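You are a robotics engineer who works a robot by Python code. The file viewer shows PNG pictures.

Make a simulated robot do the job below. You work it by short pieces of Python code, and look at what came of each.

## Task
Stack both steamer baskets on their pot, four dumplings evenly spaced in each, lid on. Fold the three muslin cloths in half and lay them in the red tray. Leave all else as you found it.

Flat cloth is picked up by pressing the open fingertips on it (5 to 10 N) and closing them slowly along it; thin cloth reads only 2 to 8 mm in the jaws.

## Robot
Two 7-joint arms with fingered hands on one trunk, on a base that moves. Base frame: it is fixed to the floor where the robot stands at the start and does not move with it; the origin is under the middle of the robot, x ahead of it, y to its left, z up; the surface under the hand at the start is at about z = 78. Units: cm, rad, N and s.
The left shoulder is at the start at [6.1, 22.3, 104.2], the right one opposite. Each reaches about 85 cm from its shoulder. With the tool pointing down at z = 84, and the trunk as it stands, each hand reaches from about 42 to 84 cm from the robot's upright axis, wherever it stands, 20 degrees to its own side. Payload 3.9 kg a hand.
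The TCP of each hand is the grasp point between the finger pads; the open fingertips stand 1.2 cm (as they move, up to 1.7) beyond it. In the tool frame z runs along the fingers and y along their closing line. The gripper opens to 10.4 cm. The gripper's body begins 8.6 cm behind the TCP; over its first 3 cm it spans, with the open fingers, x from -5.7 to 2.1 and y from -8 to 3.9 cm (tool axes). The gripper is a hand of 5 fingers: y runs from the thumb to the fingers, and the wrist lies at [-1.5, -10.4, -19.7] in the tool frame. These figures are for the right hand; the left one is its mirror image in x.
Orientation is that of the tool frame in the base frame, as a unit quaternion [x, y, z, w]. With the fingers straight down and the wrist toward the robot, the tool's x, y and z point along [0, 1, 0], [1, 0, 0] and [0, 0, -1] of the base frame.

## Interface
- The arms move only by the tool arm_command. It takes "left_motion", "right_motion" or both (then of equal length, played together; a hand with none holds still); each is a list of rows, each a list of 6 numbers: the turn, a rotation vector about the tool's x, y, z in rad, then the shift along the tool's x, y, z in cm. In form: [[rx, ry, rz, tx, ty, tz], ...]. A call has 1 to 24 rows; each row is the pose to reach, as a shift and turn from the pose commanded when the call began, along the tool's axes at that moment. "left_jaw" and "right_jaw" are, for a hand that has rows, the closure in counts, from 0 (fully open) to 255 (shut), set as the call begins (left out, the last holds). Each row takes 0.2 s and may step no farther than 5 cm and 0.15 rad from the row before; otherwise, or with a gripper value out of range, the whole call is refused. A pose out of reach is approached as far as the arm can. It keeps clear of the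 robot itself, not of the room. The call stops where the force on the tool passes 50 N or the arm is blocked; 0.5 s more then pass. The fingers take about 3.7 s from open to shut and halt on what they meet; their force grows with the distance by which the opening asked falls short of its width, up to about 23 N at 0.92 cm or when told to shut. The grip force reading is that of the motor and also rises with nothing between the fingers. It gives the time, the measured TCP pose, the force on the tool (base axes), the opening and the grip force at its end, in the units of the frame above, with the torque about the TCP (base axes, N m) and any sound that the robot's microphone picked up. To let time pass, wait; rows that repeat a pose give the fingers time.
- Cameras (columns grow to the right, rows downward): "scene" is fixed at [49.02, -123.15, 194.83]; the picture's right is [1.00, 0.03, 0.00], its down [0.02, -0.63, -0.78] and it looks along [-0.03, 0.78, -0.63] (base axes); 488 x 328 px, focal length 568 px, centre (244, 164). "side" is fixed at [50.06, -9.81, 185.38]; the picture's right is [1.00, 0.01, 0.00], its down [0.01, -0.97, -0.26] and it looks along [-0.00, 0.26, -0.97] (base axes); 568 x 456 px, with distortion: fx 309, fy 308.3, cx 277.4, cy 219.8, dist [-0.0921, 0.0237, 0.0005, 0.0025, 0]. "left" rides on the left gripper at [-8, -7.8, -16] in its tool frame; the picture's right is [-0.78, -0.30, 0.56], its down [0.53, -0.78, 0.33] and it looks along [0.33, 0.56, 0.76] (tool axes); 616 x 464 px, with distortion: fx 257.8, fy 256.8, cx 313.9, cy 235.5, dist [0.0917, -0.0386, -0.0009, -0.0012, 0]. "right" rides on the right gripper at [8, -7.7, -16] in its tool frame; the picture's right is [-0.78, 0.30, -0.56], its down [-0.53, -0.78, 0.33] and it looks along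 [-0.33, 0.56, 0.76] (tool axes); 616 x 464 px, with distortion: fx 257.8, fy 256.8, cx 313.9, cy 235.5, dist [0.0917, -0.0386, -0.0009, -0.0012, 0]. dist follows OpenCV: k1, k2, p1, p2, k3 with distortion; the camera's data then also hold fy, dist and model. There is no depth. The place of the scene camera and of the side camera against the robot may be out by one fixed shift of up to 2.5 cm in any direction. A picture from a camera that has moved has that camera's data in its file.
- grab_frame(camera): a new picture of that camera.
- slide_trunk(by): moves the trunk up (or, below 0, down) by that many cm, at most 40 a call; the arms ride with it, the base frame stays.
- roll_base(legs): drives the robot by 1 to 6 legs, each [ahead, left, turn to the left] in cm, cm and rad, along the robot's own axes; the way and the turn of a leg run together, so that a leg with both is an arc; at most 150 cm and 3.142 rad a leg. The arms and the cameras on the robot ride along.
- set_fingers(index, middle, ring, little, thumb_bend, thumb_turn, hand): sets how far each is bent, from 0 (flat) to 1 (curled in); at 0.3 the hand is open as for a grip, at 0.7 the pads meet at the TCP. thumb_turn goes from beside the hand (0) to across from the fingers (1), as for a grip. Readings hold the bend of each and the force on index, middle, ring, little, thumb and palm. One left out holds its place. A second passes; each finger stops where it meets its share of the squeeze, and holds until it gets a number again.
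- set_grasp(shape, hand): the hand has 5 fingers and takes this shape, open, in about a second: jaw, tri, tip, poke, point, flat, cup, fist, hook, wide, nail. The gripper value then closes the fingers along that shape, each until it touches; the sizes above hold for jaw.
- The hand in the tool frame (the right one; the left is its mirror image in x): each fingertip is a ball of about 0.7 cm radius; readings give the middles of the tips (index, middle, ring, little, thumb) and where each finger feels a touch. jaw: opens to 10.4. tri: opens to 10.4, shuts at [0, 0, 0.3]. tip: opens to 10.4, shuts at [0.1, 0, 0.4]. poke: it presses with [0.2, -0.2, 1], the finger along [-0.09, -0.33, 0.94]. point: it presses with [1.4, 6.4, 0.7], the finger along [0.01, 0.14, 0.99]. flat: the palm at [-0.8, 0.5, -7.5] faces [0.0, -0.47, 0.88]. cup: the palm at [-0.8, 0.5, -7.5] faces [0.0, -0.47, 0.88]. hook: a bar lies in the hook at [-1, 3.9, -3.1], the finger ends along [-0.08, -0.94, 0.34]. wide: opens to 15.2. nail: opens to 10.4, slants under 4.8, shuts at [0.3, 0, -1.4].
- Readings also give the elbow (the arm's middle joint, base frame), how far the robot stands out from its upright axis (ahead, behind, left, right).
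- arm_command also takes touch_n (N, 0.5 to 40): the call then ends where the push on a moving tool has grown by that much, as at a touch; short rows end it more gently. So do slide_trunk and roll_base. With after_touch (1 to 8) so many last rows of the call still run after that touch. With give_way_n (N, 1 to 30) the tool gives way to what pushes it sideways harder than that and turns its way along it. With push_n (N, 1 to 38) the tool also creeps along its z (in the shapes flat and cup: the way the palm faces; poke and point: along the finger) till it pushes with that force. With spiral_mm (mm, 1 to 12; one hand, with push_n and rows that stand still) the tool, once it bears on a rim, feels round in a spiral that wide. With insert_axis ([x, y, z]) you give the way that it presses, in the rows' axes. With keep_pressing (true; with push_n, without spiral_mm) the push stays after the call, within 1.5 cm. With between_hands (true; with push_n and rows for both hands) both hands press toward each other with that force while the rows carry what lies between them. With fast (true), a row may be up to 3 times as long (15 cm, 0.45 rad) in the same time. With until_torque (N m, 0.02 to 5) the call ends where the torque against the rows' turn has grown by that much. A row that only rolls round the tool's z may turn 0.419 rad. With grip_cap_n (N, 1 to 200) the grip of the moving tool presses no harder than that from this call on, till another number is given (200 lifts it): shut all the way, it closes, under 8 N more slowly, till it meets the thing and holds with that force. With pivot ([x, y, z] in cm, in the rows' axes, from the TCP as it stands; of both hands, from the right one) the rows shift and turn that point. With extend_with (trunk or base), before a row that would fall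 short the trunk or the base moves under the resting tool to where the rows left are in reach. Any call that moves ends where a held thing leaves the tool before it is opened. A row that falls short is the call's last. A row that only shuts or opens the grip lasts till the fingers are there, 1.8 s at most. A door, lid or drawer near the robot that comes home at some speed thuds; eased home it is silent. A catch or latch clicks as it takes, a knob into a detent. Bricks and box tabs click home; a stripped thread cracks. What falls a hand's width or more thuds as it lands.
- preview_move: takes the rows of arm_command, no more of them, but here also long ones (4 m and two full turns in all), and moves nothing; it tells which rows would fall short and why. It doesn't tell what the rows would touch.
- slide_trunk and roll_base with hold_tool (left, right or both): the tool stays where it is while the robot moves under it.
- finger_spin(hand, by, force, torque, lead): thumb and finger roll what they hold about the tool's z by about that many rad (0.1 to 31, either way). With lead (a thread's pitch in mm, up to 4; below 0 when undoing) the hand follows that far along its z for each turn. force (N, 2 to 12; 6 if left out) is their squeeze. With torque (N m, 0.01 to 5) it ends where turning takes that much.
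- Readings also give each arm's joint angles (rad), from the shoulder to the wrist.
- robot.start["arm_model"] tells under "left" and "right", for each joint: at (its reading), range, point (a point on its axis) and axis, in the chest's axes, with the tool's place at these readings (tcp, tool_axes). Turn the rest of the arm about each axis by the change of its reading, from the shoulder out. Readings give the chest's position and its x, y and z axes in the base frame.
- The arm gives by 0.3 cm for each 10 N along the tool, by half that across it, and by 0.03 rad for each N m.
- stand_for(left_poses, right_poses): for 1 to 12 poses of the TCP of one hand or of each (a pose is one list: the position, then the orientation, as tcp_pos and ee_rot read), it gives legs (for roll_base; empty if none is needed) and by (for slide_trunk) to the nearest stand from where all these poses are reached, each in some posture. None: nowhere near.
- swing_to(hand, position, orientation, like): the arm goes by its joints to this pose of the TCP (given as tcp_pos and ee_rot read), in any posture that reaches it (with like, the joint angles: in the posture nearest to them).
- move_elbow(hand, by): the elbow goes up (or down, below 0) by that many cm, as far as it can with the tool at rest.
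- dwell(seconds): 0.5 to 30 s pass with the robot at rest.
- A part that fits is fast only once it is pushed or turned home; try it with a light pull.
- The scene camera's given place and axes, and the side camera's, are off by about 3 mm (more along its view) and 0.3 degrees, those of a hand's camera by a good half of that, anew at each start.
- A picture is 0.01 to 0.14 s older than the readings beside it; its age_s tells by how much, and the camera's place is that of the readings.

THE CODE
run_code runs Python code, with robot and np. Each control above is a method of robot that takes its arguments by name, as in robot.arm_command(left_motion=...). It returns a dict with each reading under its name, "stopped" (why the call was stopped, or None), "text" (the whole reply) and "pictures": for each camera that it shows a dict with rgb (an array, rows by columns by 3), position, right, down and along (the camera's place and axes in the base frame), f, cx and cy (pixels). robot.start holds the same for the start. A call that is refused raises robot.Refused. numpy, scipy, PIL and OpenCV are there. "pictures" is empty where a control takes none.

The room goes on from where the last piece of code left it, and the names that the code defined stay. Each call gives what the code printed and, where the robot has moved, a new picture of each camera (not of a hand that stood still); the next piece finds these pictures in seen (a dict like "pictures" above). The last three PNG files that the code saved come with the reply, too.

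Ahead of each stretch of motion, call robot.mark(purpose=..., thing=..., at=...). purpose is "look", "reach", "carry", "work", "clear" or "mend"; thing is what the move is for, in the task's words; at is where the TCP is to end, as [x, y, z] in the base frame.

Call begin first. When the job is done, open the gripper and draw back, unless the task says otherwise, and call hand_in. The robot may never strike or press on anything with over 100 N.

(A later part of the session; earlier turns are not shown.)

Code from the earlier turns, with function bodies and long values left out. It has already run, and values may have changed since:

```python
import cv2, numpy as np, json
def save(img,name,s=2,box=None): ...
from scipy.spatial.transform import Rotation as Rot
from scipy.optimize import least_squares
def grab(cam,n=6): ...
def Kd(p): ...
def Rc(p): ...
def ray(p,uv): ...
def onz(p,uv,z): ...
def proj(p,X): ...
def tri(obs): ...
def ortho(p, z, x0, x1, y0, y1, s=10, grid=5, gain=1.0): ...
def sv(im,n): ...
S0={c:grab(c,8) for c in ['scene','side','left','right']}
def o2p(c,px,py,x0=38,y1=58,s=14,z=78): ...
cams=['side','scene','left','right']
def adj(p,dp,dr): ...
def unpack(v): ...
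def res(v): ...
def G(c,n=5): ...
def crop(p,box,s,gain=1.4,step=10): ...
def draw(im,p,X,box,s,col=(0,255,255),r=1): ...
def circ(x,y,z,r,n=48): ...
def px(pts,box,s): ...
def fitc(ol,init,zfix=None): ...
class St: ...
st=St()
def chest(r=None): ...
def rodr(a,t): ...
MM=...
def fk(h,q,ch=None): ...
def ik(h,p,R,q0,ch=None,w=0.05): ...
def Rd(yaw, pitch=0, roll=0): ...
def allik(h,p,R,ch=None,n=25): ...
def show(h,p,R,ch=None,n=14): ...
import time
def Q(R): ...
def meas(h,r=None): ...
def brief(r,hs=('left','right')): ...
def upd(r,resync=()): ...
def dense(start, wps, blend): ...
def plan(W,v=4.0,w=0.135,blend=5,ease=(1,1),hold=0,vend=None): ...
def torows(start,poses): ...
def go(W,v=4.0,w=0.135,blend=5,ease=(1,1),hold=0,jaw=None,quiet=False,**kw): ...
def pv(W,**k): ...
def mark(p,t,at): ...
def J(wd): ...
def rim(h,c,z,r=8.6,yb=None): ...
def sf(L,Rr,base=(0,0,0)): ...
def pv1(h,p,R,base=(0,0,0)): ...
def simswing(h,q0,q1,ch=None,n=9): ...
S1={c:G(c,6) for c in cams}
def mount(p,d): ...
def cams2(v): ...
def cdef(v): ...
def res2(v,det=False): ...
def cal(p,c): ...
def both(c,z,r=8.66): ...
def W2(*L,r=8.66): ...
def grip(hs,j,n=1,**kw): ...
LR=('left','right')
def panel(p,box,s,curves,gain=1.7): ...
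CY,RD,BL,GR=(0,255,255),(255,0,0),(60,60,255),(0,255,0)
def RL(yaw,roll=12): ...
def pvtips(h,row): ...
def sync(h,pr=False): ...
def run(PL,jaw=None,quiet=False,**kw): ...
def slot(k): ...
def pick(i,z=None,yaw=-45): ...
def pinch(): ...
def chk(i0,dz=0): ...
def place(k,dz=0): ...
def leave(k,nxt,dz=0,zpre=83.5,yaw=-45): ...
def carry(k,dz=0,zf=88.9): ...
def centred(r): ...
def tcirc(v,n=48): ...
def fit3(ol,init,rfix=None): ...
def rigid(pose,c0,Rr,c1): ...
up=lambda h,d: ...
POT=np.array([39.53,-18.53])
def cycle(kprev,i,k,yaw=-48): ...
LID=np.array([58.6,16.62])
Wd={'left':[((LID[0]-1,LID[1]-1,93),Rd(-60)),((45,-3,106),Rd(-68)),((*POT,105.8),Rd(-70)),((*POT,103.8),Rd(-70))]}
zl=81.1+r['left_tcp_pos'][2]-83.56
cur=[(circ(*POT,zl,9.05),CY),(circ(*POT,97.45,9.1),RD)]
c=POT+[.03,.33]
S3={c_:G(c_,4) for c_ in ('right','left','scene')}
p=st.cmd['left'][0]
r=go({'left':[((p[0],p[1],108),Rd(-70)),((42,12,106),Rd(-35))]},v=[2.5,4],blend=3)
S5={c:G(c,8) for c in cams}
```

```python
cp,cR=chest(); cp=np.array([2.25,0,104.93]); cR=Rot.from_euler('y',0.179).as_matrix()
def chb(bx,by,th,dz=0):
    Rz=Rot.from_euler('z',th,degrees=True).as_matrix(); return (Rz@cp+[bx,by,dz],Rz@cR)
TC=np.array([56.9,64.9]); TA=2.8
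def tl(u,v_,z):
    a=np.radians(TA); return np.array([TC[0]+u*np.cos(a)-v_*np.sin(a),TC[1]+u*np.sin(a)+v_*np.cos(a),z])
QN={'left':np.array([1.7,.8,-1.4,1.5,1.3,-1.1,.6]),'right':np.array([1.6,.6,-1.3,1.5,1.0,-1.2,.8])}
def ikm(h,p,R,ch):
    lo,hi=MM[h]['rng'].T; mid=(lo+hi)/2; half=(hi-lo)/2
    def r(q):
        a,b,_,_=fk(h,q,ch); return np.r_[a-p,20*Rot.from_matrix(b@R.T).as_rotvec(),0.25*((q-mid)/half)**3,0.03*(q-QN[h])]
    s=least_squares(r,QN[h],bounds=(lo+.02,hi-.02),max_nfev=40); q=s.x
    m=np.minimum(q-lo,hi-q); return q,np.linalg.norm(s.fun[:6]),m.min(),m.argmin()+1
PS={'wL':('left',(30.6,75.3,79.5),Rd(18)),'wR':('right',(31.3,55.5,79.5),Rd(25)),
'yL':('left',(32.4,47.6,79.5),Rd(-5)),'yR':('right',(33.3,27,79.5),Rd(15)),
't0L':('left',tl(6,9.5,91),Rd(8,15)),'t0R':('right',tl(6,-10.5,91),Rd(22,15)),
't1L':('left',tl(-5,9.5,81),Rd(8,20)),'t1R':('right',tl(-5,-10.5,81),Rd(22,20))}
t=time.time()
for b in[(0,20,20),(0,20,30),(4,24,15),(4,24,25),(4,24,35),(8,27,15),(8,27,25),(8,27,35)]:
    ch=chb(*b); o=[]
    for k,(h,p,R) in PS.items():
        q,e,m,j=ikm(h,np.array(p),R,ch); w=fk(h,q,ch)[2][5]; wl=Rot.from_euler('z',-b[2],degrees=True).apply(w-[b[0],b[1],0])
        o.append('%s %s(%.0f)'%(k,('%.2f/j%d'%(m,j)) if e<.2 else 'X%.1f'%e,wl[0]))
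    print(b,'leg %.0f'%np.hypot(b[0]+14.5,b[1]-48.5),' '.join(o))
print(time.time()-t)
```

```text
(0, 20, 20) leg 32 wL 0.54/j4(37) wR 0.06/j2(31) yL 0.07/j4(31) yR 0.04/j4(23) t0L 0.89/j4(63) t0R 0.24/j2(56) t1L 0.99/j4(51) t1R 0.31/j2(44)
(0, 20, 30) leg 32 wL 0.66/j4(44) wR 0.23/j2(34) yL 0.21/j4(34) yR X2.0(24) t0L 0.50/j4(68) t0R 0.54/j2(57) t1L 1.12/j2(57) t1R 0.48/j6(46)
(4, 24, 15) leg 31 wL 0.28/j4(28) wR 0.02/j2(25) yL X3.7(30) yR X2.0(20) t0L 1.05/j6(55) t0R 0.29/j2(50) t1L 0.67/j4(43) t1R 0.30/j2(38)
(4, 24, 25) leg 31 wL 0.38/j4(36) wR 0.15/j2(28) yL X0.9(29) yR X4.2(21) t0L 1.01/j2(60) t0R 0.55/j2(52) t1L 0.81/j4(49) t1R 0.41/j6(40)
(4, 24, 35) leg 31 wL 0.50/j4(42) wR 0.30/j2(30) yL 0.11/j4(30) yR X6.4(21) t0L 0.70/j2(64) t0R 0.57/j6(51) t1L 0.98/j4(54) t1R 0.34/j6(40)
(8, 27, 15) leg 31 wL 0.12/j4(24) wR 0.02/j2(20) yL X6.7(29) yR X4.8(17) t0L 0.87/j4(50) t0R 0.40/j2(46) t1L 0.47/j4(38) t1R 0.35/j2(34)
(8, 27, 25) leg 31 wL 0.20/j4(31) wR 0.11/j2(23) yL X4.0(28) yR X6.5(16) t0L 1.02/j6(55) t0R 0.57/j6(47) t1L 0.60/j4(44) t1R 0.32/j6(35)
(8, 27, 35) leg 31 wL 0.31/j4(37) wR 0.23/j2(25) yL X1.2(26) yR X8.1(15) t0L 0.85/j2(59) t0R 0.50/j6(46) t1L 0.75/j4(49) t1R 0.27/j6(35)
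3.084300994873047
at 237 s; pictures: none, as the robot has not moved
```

```python
PS.update({'t0L':('left',tl(6,9.5,90),Rd(10,22)),'t0R':('right',tl(6,-10.5,90),Rd(20,22)),'t1L':('left',tl(-5,9.5,81),Rd(8,22)),'t1R':('right',tl(-5,-10.5,81),Rd(20,22)),'yR':('right',(33.3,27,79.5),Rd(22))})
def ev(b,keys,dz=0):
    ch=chb(*b,dz); o=[]
    for k in keys:
        h,p,R=PS[k]; q,e,m,j=ikm(h,np.array(p),R,ch); w=fk(h,q,ch)[2][5]; wl=Rot.from_euler('z',-b[2],degrees=True).apply(w-[b[0],b[1],0])
        o.append('%s %s(%.0f)'%(k,('%.2f/j%d'%(m,j)) if e<.2 else 'X%.1f'%e,wl[0]))
    print(b,dz,'leg %.0f'%np.hypot(b[0]+14.5,b[1]-48.5),' '.join(o))
K=['wL','wR','yL','yR','t0L','t0R','t1L','t1R']
for b in[(-3,19,22),(-3,19,28),(-5,18,22),(-5,18,28),(-2,16,25),(-2,16,30),(0,15,28)]: ev(b,K)
for b in[(-3,19,25),(0,20,28)]: ev(b,K,10)
PS.update({'pL':('left',(34.1,19,79.5),Rd(-8)),'pR':('right',(34.9,-0.7,79.5),Rd(12))})
for b in[(-8,13,0),(-10,12,0),(-8,13,10),(-6,16,0),(-8,16,12)]:
    ev(b,['pL','pR','yL','yR']); ch=chb(*b); q=ikm('right',np.array(PS['pR'][1]),PS['pR'][2],ch)[0]; P_=fk('right',q,ch)[2]
    s=np.linspace(0,1,20)[:,None]; F=P_[3]*(1-s)+P_[5]*s; print('    elbow',P_[3],'forearm-stack axis dist %.1f'%np.linalg.norm(F[:,:2]-POT,axis=1).min())
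```

```text
(-3, 19, 22) 0 leg 32 wL 0.66/j4(42) wR 0.11/j2(35) yL 0.21/j4(35) yR 0.07/j4(26) t0L 0.74/j4(65) t0R 0.25/j2(58) t1L 1.16/j4(55) t1R 0.31/j2(47)
(-3, 19, 28) 0 leg 32 wL 0.74/j4(46) wR 0.23/j2(37) yL 0.29/j4(37) yR X0.6(26) t0L 0.46/j4(68) t0R 0.44/j2(58) t1L 1.10/j2(58) t1R 0.46/j2(48)
(-5, 18, 22) 0 leg 32 wL 0.75/j4(44) wR 0.11/j2(37) yL 0.29/j4(37) yR 0.14/j4(28) t0L 0.46/j4(67) t0R 0.16/j2(60) t1L 1.20/j4(57) t1R 0.28/j2(50)
(-5, 18, 28) 0 leg 32 wL 0.83/j4(48) wR 0.23/j2(39) yL 0.38/j4(39) yR 0.06/j4(28) t0L X0.9(69) t0R 0.38/j2(61) t1L 1.01/j2(61) t1R 0.43/j2(51)
(-2, 16, 25) 0 leg 35 wL 0.78/j4(44) wR 0.07/j2(36) yL 0.25/j4(36) yR 0.11/j4(26) t0L 0.51/j4(67) t0R 0.23/j2(58) t1L 1.20/j4(57) t1R 0.28/j2(48)
(-2, 16, 30) 0 leg 35 wL 0.84/j4(48) wR 0.17/j2(38) yL 0.32/j4(38) yR 0.04/j4(26) t0L X0.4(69) t0R 0.39/j2(59) t1L 1.05/j2(60) t1R 0.41/j2(49)
(0, 15, 28) 0 leg 37 wL 0.80/j4(45) wR 0.07/j2(36) yL 0.24/j4(36) yR 0.08/j4(24) t0L 0.51/j4(67) t0R 0.30/j2(58) t1L 1.17/j2(58) t1R 0.32/j2(48)
(-3, 19, 25) 10 leg 32 wL 0.80/j4(44) wR 0.17/j2(36) yL 0.37/j4(36) yR 0.17/j4(26) t0L 0.51/j4(67) t0R 0.32/j2(58) t1L 1.10/j4(57) t1R 0.34/j2(48)
(0, 20, 28) 10 leg 32 wL 0.73/j4(43) wR 0.22/j2(34) yL 0.30/j4(34) yR 0.07/j4(22) t0L 0.74/j4(65) t0R 0.47/j2(55) t1L 1.11/j2(55) t1R 0.42/j2(45)
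(-8, 13, 0) 0 leg 36 pL 0.21/j4(32) pR 0.15/j4(33) yL 0.19/j4(30) yR 0.41/j2(32)
    elbow [ 19.24 -34.09  99.15] forearm-stack axis dist 17.0
(-10, 12, 0) 0 leg 37 pL 0.26/j4(34) pR 0.23/j4(35) yL 0.26/j4(32) yR 0.39/j2(34)
    elbow [ 18.52 -33.95  99.2 ] forearm-stack axis dist 17.2
(-8, 13, 10) 0 leg 36 pL 0.35/j4(33) pR 0.02/j4(30) yL 0.30/j4(36) yR 0.51/j4(33)
    elbow [ 20.97 -34.36  99.29] forearm-stack axis dist 16.3
(-6, 16, 0) 0 leg 34 pL 0.21/j4(30) pR 0.07/j4(31) yL 0.07/j4(28) yR 0.48/j2(30)
    elbow [ 17.6  -33.73  98.76] forearm-stack axis dist 17.6
(-8, 16, 12) 0 leg 33 pL 0.43/j4(33) pR X0.8(29) yL 0.28/j4(37) yR 0.40/j4(33)
    elbow [ 17.75 -33.52  99.69] forearm-stack axis dist 16.8
at 237 s; pictures: none, as the robot has not moved
```

```python
for h in LR: sync(h,True)
Wp={'left':[((42,9,107),Rd(-20,4)),((42.1,6.2,108),Rd(-9,8))],'right':[((45,-32,109),Rd(55,4)),((43,-14,108),Rd(14,8))]}
pv(Wp)
for s in np.linspace(0,1,5):
    ch=chb(-8,13,0); z=108+(79.5-108)*s
    q=ikm('right',np.array([35,-1,z]),Rd(14,8*(1-s)),ch)[0]; P_=fk('right',q,ch)[2]; print(z,q,P_[3],P_[5])
print('handle',tri([(S5['left'],px([(1633-880,790)],(300,0),4)[0]),(S5['side'],proj(S5['side'],[39.1,-6.3,78.4])[0])]))
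```

```text
sync left [ 41.98  11.99 106.  ] [-0.02 -0.01  0.  ] [0. 0. 0.] meas-cmd [-0.02  0.    0.02]
sync right [ 45.98 -39.98 104.09] [-0.02  0.02  0.09] [ 0.05 -0.13  0.01] meas-cmd [ 0.02 -0.01 -0.11]
10 rows; every row is in reach
left fingertips at the last pose, as now bent (base frame): [[44.9, 4.9, 108.0], [45.1, 6.6, 108.0], [41.1, 8.9, 113.4], [41.0, 10.0, 114.0], [39.2, 6.7, 107.3]]
right fingertips at the last pose, as now bent (base frame): [[45.1, -12.6, 107.9], [45.5, -14.2, 107.9], [42.2, -16.8, 113.4], [42.1, -17.9, 114.0], [40.6, -14.6, 107.3]]
108.0 [ 2.24  0.88 -1.3   2.17  1.51 -1.55  1.09] [ 17.59 -33.49 115.3 ] [ 22.66  -5.63 126.08]
100.875 [ 2.15  0.92 -1.41  2.29  1.38 -1.46  1.16] [ 17.63 -34.49 112.73] [ 23.28  -5.47 119.4 ]
93.75 [ 1.98  0.94 -1.47  2.37  1.2  -1.41  1.22] [ 18.34 -34.88 109.13] [ 23.92  -5.31 112.7 ]
86.625 [ 1.76  0.95 -1.51  2.39  0.98 -1.38  1.25] [ 18.91 -34.89 104.5 ] [ 24.57  -5.15 105.97]
79.5 [ 1.48  0.93 -1.48  2.35  0.77 -1.36  1.23] [ 18.61 -34.55  98.82] [25.23 -4.99 99.22]
handle (array([39.64, -6.62, 84.4 ]), [array([-1.2,  0.3]), array([-0.3,  0.2])])
at 237 s; pictures: scene, side
```

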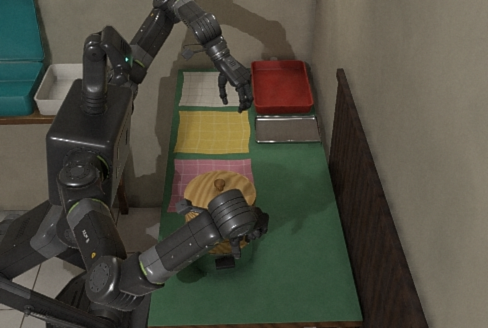

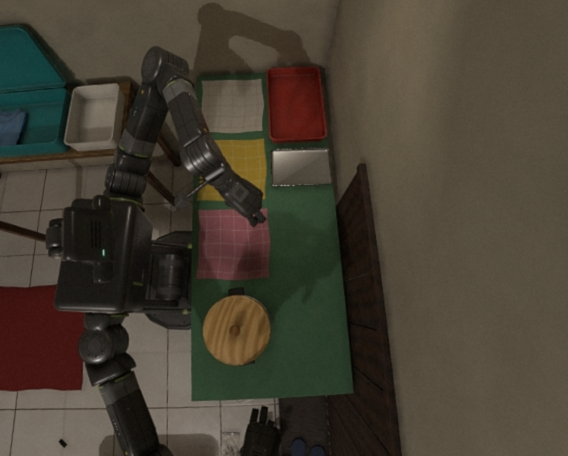

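```python
mark('reach','pink muslin cloth',(35,-.7,79.5))
r=go(Wp,v=4,blend=6,jaw=J(4.0),grip_cap_n=200)
if not r['stopped']:
    r=upd(robot.roll_base(legs=[[-8,13,0]])); brief(r); print(r['robot x, y, heading'],r['stands out'])
    for h in LR: sync(h)
    print({h:st.cmd[h][0] for h in LR})
```

```text
t 240.0 stopped None []
  left [42.08, 6.27, 108.0] F [0.3, 0.7, -0.1] T [-0.1, 0.03, -0.07] w 3.96 g 0.1 ff [0.1, 0.1, 0.0, 0.0, 0.0, 0.0] 
    q [2.644, 0.62, -1.707, 2.121, 1.62, -1.351, 1.382] el [23.9, 39.7, 125.4]
  right [42.99, -13.97, 108.0] F [0.0, 0.0, 0.4] T [-0.03, 0.05, 0.0] w 3.87 g 0.1 ff [0.0, 0.1, 0.1, 0.1, 0.0, 0.0] 
    q [2.004, 0.803, -0.988, 2.166, 1.429, -1.759, 1.066] el [29.1, -44.7, 111.0]
t 241.8 stopped None []
  left [34.0, 19.37, 108.04] F [0.2, 0.6, 0.1] T [-0.08, 0.02, -0.05] w 3.96 g 0.1 ff [0.1, 0.0, 0.0, 0.0, 0.0, 0.0] 
    q [2.644, 0.616, -1.707, 2.119, 1.62, -1.353, 1.381] el [15.9, 52.6, 125.5]
  right [34.91, -0.8, 108.05] F [-0.3, -0.1, 0.3] T [-0.01, 0.0, -0.01] w 3.87 g 0.0 ff [0.0, 0.0, 0.0, 0.1, 0.0, 0.1] 
    q [2.004, 0.801, -0.986, 2.168, 1.431, -1.759, 1.066] el [21.2, -31.7, 111.0]
[-7.77, 13.08, 0.001] [49.0, 43.0, 46.0, 52.0]
{'left': array([ 34.05,  19.24, 108.02]), 'right': array([ 34.95,  -0.95, 108.  ])}
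at 242 s; pictures: scene, right, left, side
```

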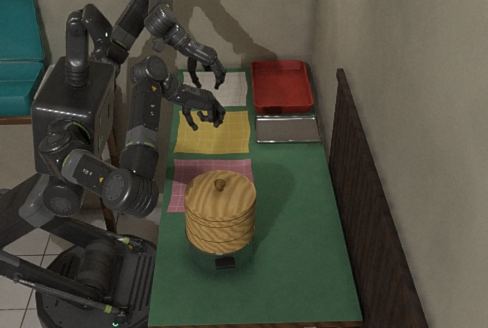

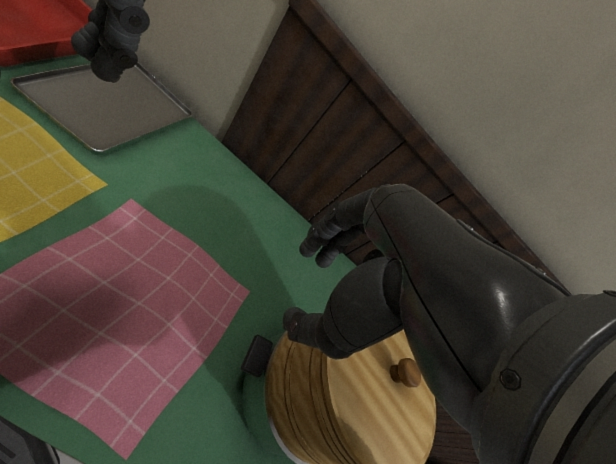

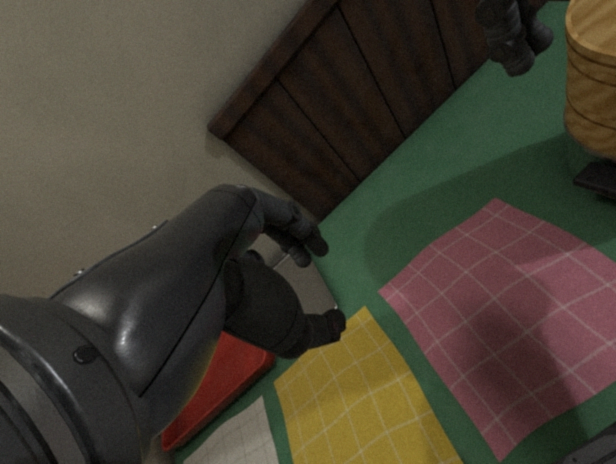

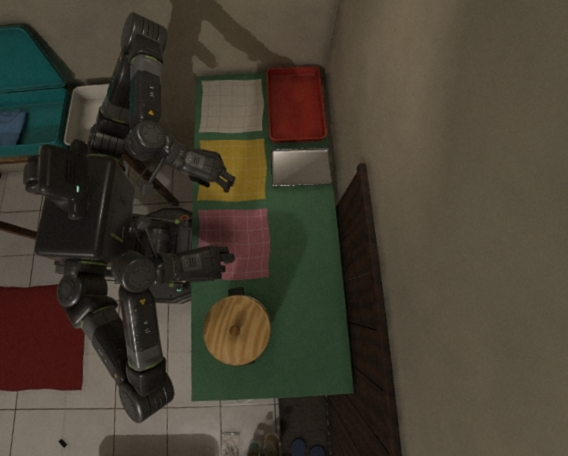

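```python
S6={c:G(c,5) for c in cams}
sv(np.hstack([ortho(S6[c],78.4,18,52,-10,26,18,grid=2,gain=1.5) for c in ('left','right','side')]),'a.png')
def cmask(im,col):
    h=cv2.cvtColor(im,cv2.COLOR_RGB2HSV).astype(int); H,S_,V=h[...,0],h[...,1],h[...,2]
    if col=='pink': m=((H>155)|(H<4))&(S_>35)&(S_<165)&(V>35)
    if col=='yellow': m=(H>17)&(H<34)&(S_>95)&(V>45)
    if col=='white': m=(S_<70)&(V>70)&((H<35)|(H>150))
    m=cv2.morphologyEx(m.astype(np.uint8),cv2.MORPH_CLOSE,np.ones((9,9),np.uint8))
    n,lab,stt,_=cv2.connectedComponentsWithStats(m); return lab==1+np.argmax(stt[1:,4])
def spans(p,col,x0,x1,y0,y1,ys,xs,z=78.4,s=20):
    m=cmask(ortho(p,z,x0,x1,y0,y1,s,grid=0),col); o=[]
    for y in ys:
        j=np.where(m[int((y1-y)*s)])[0]; o.append('y%.1f: %.2f..%.2f mid %.2f'%(y,x0+j[0]/s,x0+j[-1]/s,x0+(j[0]+j[-1])/2/s) if len(j) else '-')
    for x in xs:
        j=np.where(m[:,int((x-x0)*s)])[0]; o.append('x%.1f: %.2f..%.2f'%(x,y1-j[-1]/s,y1-j[0]/s) if len(j) else '-')
    print(' | '.join(o))
for c in('left','right'): spans(S6[c],'pink',18,52,-8,24,[-1,9,19],[34.5])
```

```text
y-1.0: 29.00..47.25 mid 38.12 | y9.0: 22.40..47.55 mid 34.98 | y19.0: 21.70..46.45 mid 34.08 | x34.5: -3.70..21.35
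y-1.0: 22.60..47.25 mid 34.92 | y9.0: 22.40..47.55 mid 34.98 | y19.0: 27.15..46.45 mid 36.80 | x34.5: -3.50..21.50
at 242 s; pictures: a.png
```

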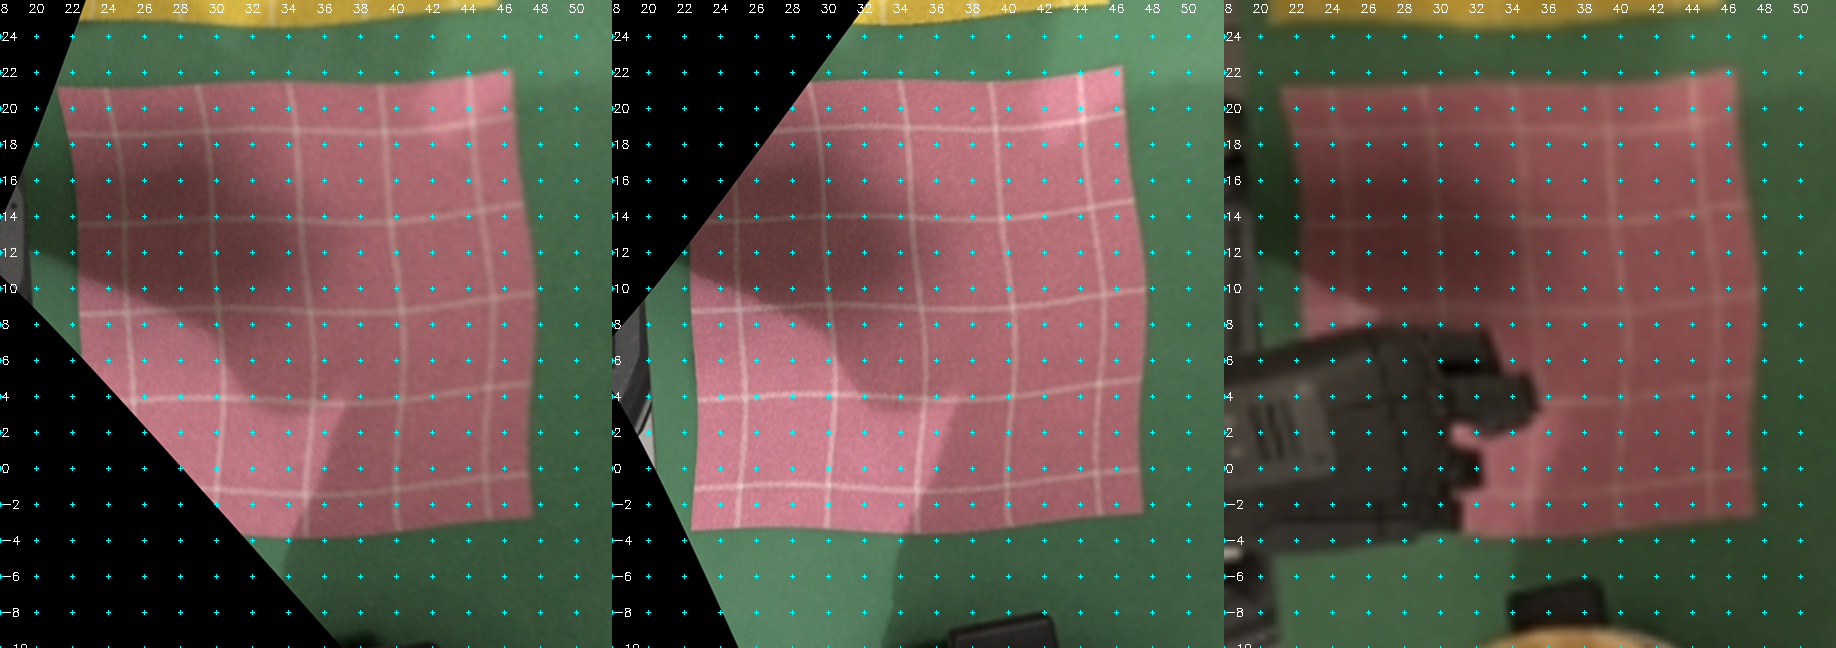

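```python
PR,PLf=np.array([34.95,-0.6]),np.array([34.2,18.8])
RR,RLf=Rd(15,0,-4),Rd(-9,0,0)
Wp={'left':[((PLf[0],PLf[1]+1,97),Rd(-9,4)),((PLf[0],PLf[1]+.6,87),RLf)],'right':[((PR[0],PR[1]+1,97),Rd(15,4,-3)),((PR[0],PR[1]+.6,87),RR)]}
pv(Wp)
r=go(Wp,v=3,blend=4)
S6={c:G(c,4) for c in cams}
sv(np.hstack([crop(S6['side'],(100,220,290,430),4,2),crop(S6['scene'],(90,90,280,300),4,1.8)]),'a.png')
```

```text
7 rows; every row is in reach
left fingertips at the last pose, as now bent (base frame): [[36.7, 18.1, 86.6], [37.0, 19.9, 86.6], [33.9, 22.0, 92.5], [34.0, 23.1, 93.2], [31.4, 19.8, 86.7]]
right fingertips at the last pose, as now bent (base frame): [[37.4, 1.4, 86.5], [37.8, -0.1, 86.7], [34.8, -2.2, 92.8], [34.9, -3.3, 93.4], [32.4, -0.7, 86.7]]
t 244.0 stopped None []
  left [34.15, 19.39, 86.97] F [0.3, 0.4, 0.1] T [-0.06, 0.06, -0.04] w 3.96 g 0.1 ff [0.0, 0.0, 0.0, 0.1, 0.0, 0.0] 
    q [2.271, 0.548, -1.983, 2.321, 1.131, -1.216, 1.731] el [23.7, 50.8, 117.6]
  right [34.91, 0.06, 86.98] F [-0.1, 0.1, 0.2] T [-0.02, 0.01, -0.01] w 3.87 g 0.0 ff [0.1, 0.0, 0.0, 0.1, 0.0, 0.0] 
    q [1.613, 0.836, -1.297, 2.374, 0.993, -1.593, 1.176] el [21.5, -32.3, 101.2]
at 244 s; pictures: scene, right, left, side, a.png
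```

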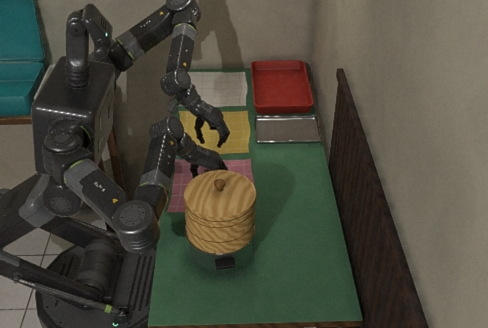

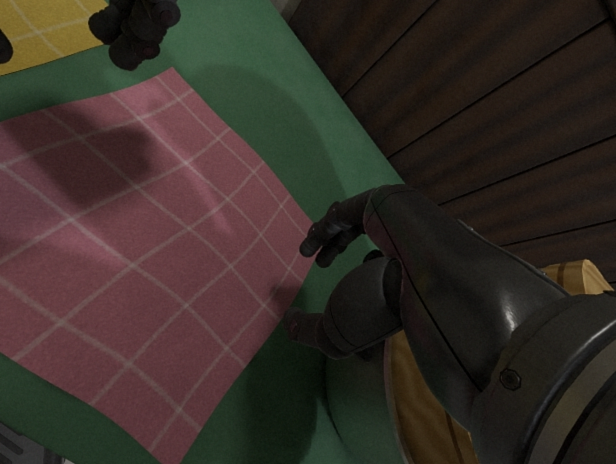

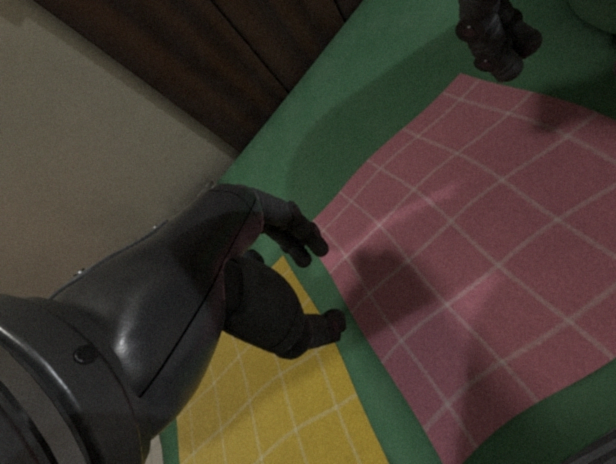

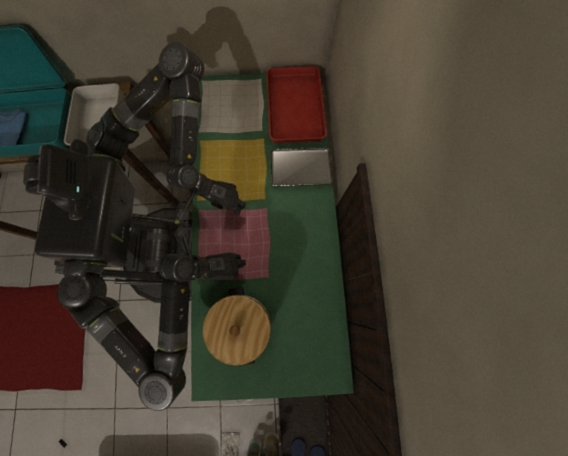

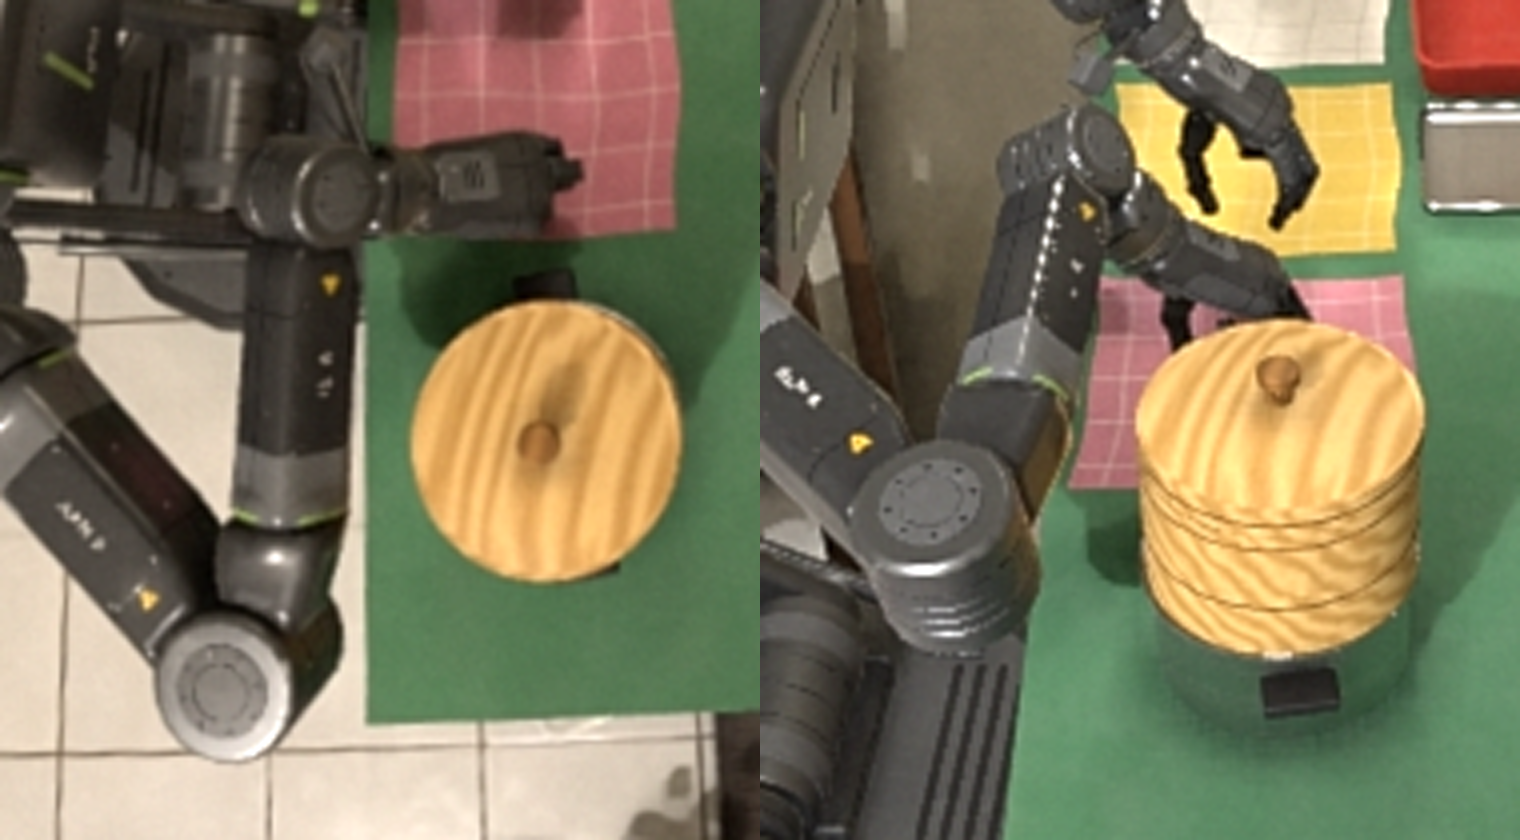

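```python
def tipsw(h):
    p,R=meas(h); return np.array(st.r[h+'_fingertips'])[[0,1,4]]@R.T+p
r=go({'left':[((*PLf,82),RLf),((*PLf,79.7),RLf)],'right':[((*PR,82),RR),((*PR,79.7),RR)]},v=[1.5,.8],blend=1,touch_n=4,ease=(0,1))
if not r['stopped'] or r['left_tcp_pos'][2]<80:
    mark('work','pink muslin cloth',(*PR,79.3))
    r=grip(LR,None,n=4,push_n=6.5)
    for h in LR: print(tipsw(h))
```

```text
t 247.4 stopped None []
  left [34.15, 18.85, 79.73] F [0.3, 0.3, 0.0] T [-0.04, 0.05, -0.03] w 3.96 g 0.0 ff [0.1, 0.1, 0.0, 0.0, 0.0, 0.1] 
    q [2.094, 0.48, -2.089, 2.304, 0.874, -1.22, 1.873] el [26.6, 48.9, 113.1]
  right [34.93, -0.57, 79.69] F [0.1, 0.2, 0.4] T [-0.04, 0.05, -0.01] w 3.87 g 0.0 ff [0.0, 0.0, 0.1, 0.0, 0.0, 0.1] 
    q [1.443, 0.874, -1.412, 2.37, 0.749, -1.478, 1.19] el [19.8, -33.2, 97.5]
t 248.8 stopped None []
  left [34.25, 18.82, 79.17] F [0.3, 2.4, 9.4] T [-0.06, 0.13, -0.02] w 4.07 g 0.0 ff [0.0, 0.0, 0.0, 0.0, 1.5, 0.1] 
    q [2.073, 0.476, -2.096, 2.292, 0.852, -1.218, 1.874] el [26.8, 48.8, 112.5]
  right [35.05, -0.58, 79.18] F [-0.1, -1.0, 9.0] T [-0.03, 0.14, -0.07] w 4.0 g 0.0 ff [3.0, 0.0, 0.0, 0.0, 0.5, 0.0] 
    q [1.426, 0.876, -1.419, 2.36, 0.726, -1.463, 1.189] el [19.6, -33.2, 97.1]
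[[36.8  17.54 78.82]
 [37.02 19.23 78.78]
 [31.43 19.38 78.88]]
[[37.42  0.83 78.69]
 [37.88 -0.75 78.84]
 [32.38 -1.31 78.82]]
at 249 s; pictures: scene, right, left, side
```

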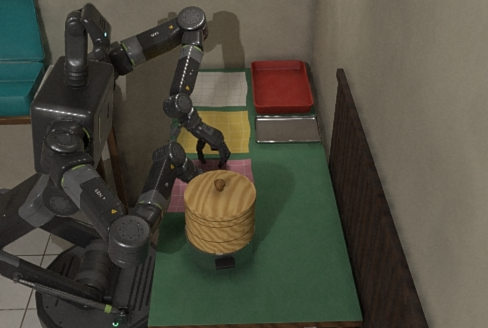

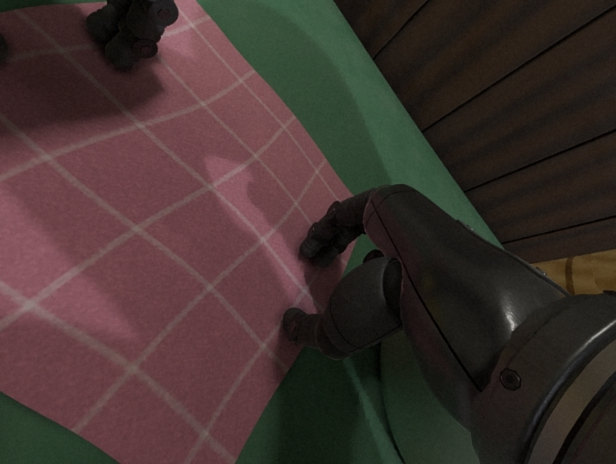

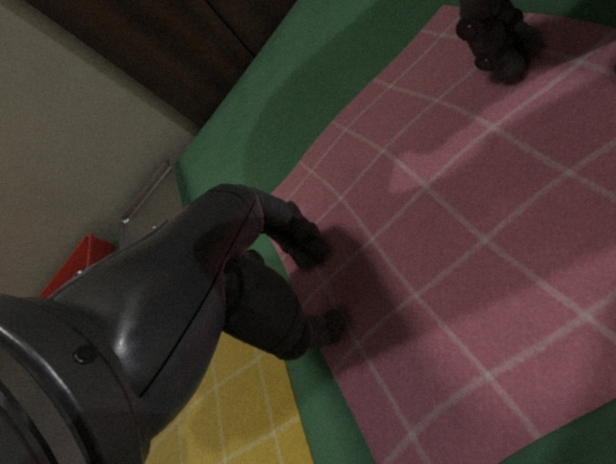

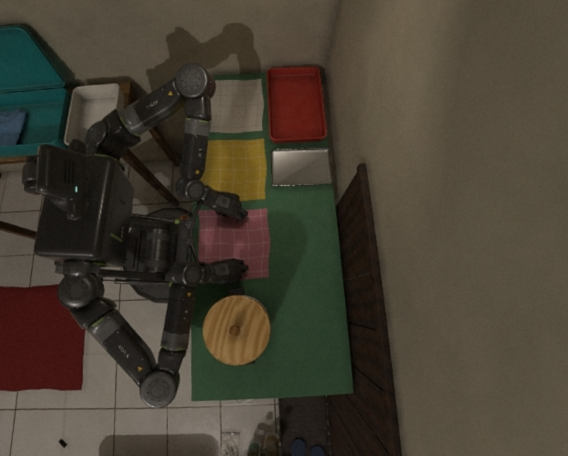

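```python
r=grip(LR,255,n=10,push_n=7,grip_cap_n=14)
for h in LR: print(r[h+'_fingertips'],r.get(h+'_touch'))
S6={c:G(c,4) for c in cams}
sv(np.hstack([crop(S6['right'],(140,130,440,430),3,2.2),crop(S6['left'],(190,130,490,430),3,2.2)]),'a.png')
sv(np.hstack([ortho(S6[c],78.4,18,52,-10,26,18,grid=2,gain=1.7) for c in ('left','right','side')]),'b.png')
```

```text
t 255.8 stopped None []
  left [34.34, 18.76, 79.09] F [2.3, -0.8, 7.0] T [-0.08, 0.09, -0.08] w 0.42 g 14.1 ff [0.0, 0.0, 0.0, 0.0, 0.1, 0.0] 
    q [2.072, 0.478, -2.094, 2.293, 0.846, -1.218, 1.874] el [26.8, 48.9, 112.4]
  right [34.92, -0.6, 79.19] F [-0.7, -0.9, 5.0] T [0.01, 0.04, -0.01] w 0.0 g 13.7 ff [0.1, 0.1, 0.1, 0.0, 0.0, 0.0] 
    q [1.426, 0.876, -1.415, 2.365, 0.73, -1.468, 1.189] el [19.6, -33.2, 97.1]
[[-0.77, 1.06, 0.27], [0.97, -0.24, 0.31], [2.46, -0.46, -6.47], [3.73, -0.49, -7.1], [-0.39, -0.32, 0.04]] None
[[0.99, 0.1, 0.37], [-1.07, -0.45, 0.23], [-2.56, -0.54, -6.59], [-3.7, -0.46, -7.11], [0.01, -0.12, 0.21]] None
at 264 s; pictures: scene, right, left, side, a.png, b.png
```

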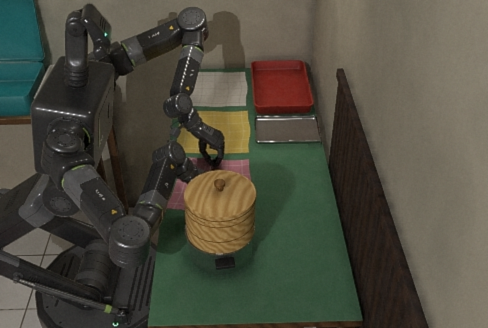

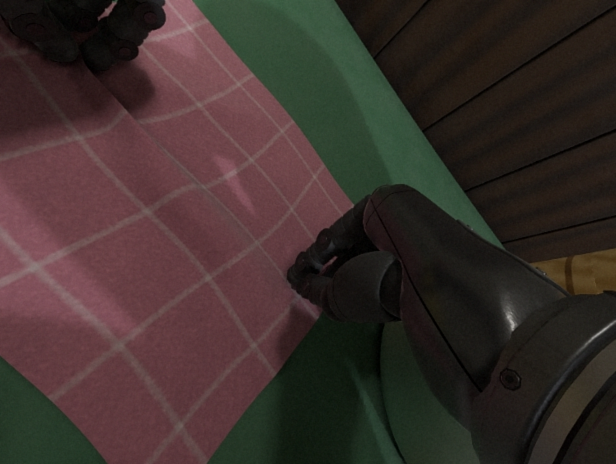

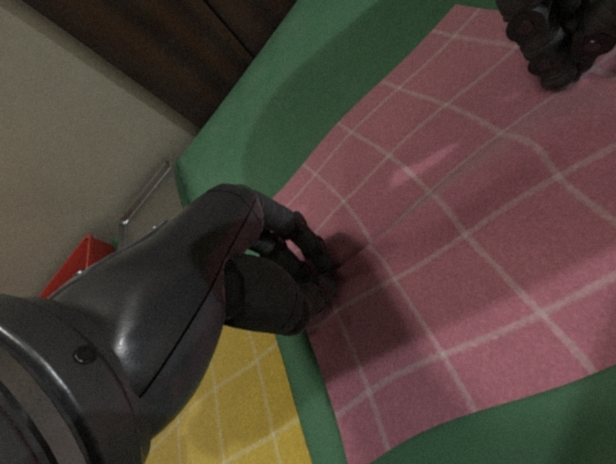

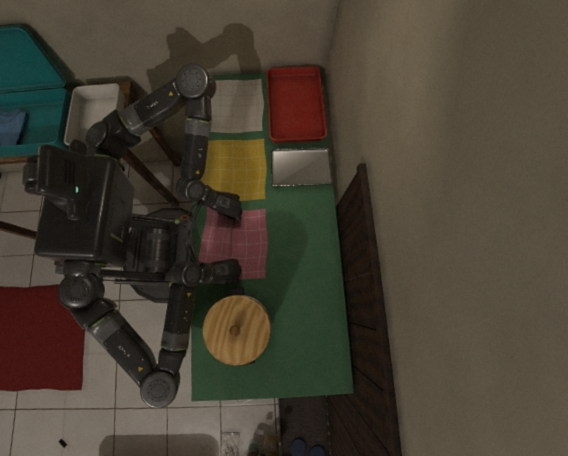

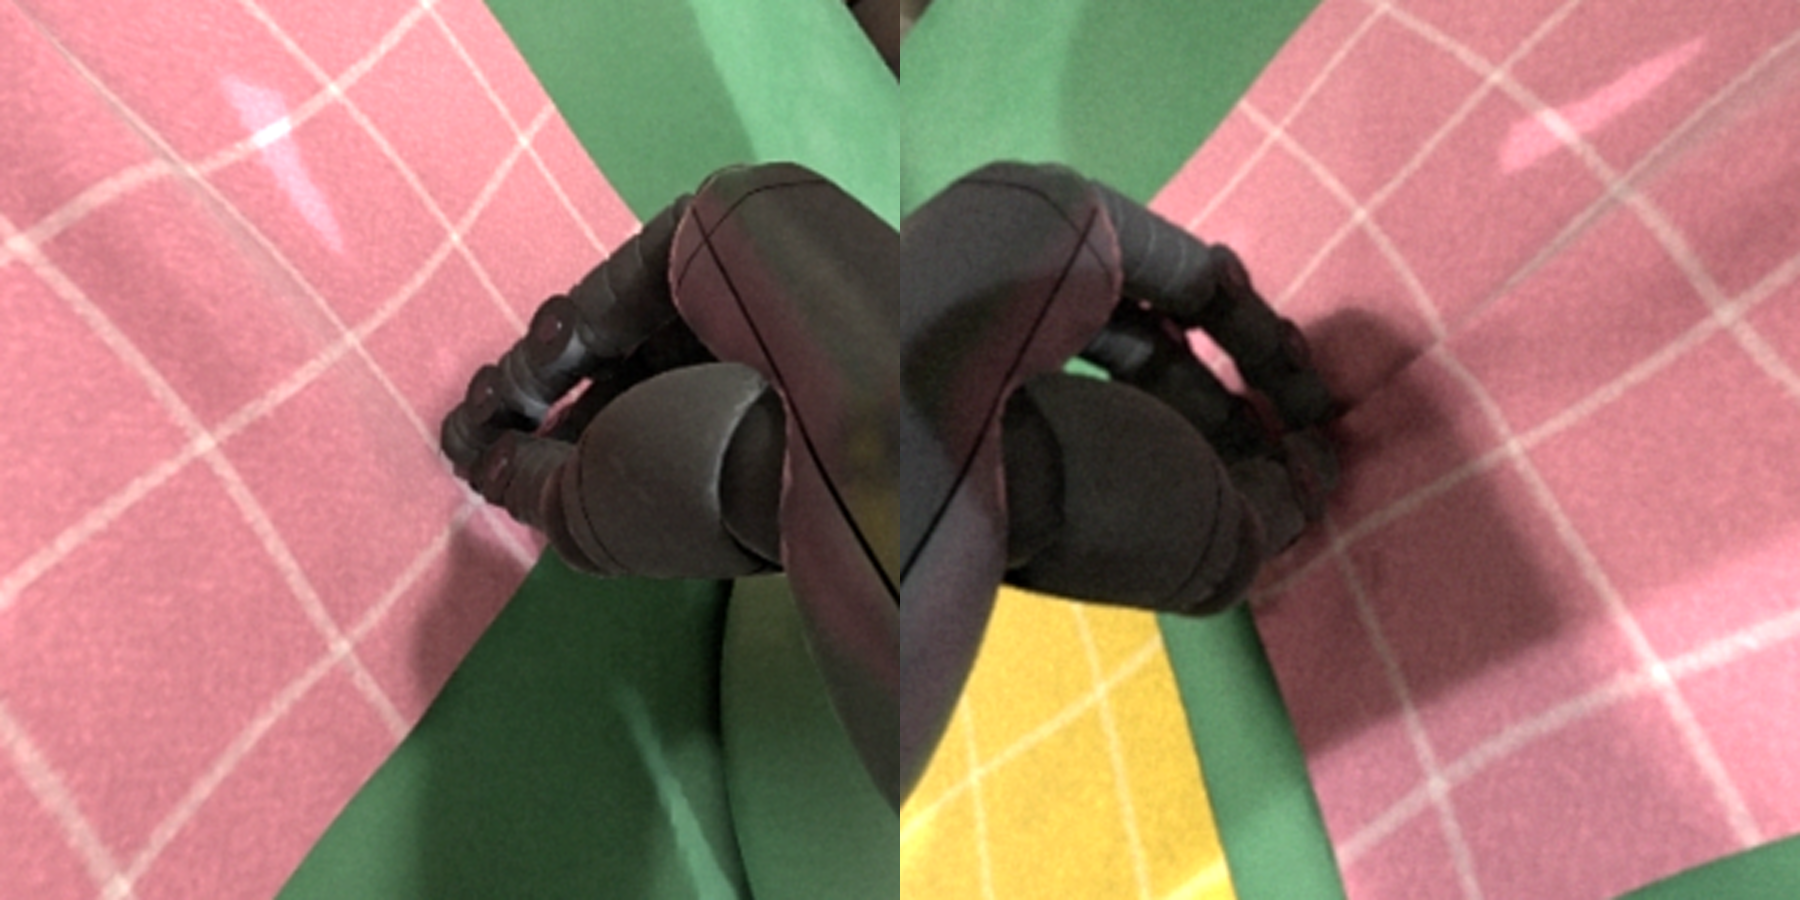

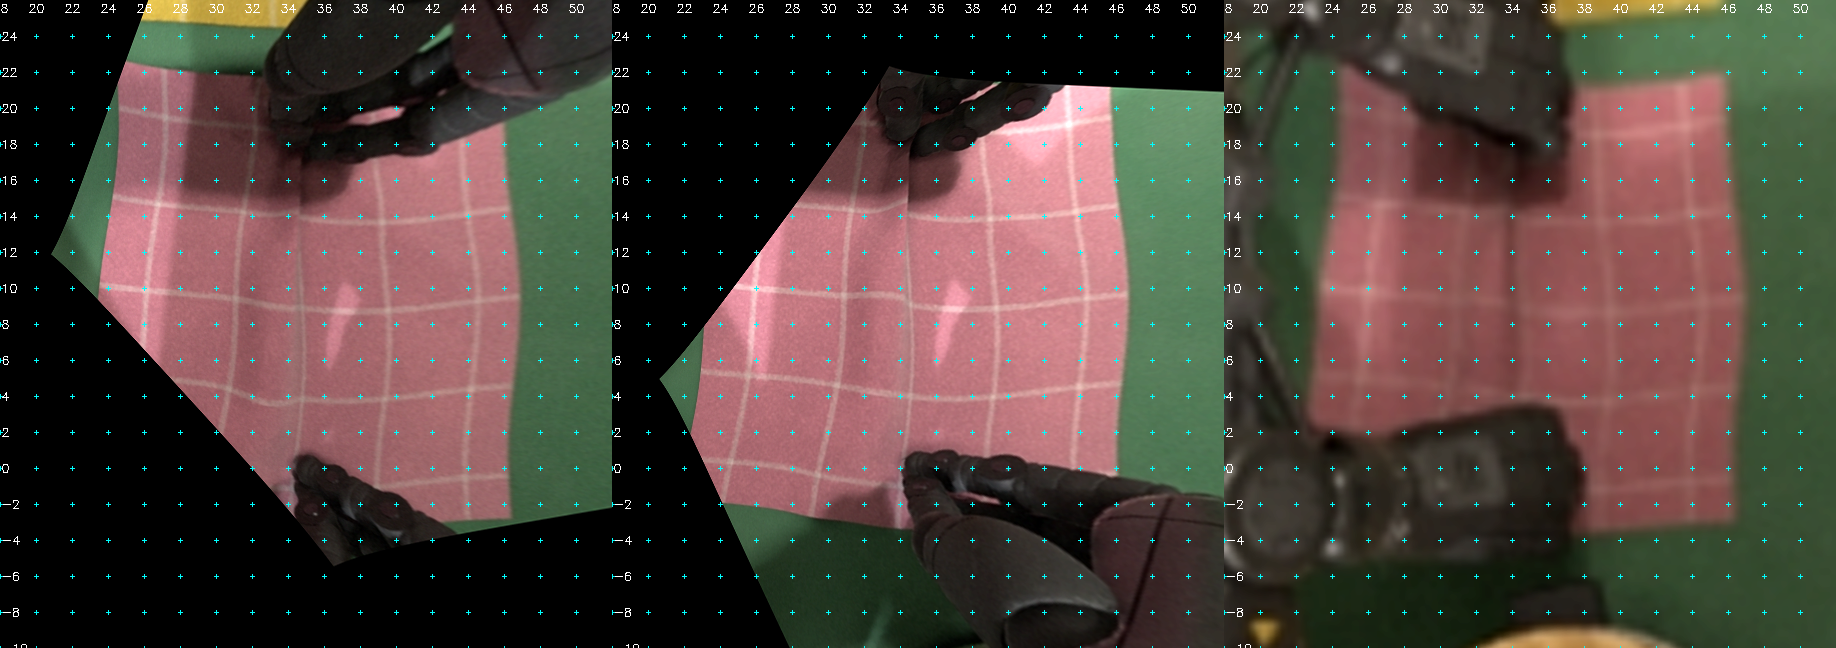

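```python
mark('mend','pink muslin cloth',(34.4,-.6,79.3))
r=go({'right':[((34.6,-.6,81.2),RR)]},v=1.5,quiet=True)
r=go({'right':[((34.2,-.6,81.4),RR)]},v=1.5,jaw=J(5.0),hold=5)
S6={c:G(c,2) for c in cams}
sv(np.hstack([crop(S6['right'],(60,0,440,430),2.4,2.2),crop(S6['left'],(236,0,616,430),2.4,2.2)]),'a.png')
sv(np.hstack([ortho(S6[c],78.4,18,52,-10,26,18,grid=2,gain=1.7) for c in ('left','right','side')]),'b.png')
```

```text
t 267.2 stopped None []
  right [34.17, -0.53, 81.45] F [0.2, 0.3, 0.4] T [-0.05, 0.08, -0.01] w 5.06 g 0.1 ff [0.0, 0.0, 0.0, 0.0, 0.0, 0.1] 
    q [1.468, 0.874, -1.374, 2.402, 0.801, -1.524, 1.196] el [19.99, -33.2, 98.1]
at 267 s; pictures: scene, right, side, a.png, b.png
```

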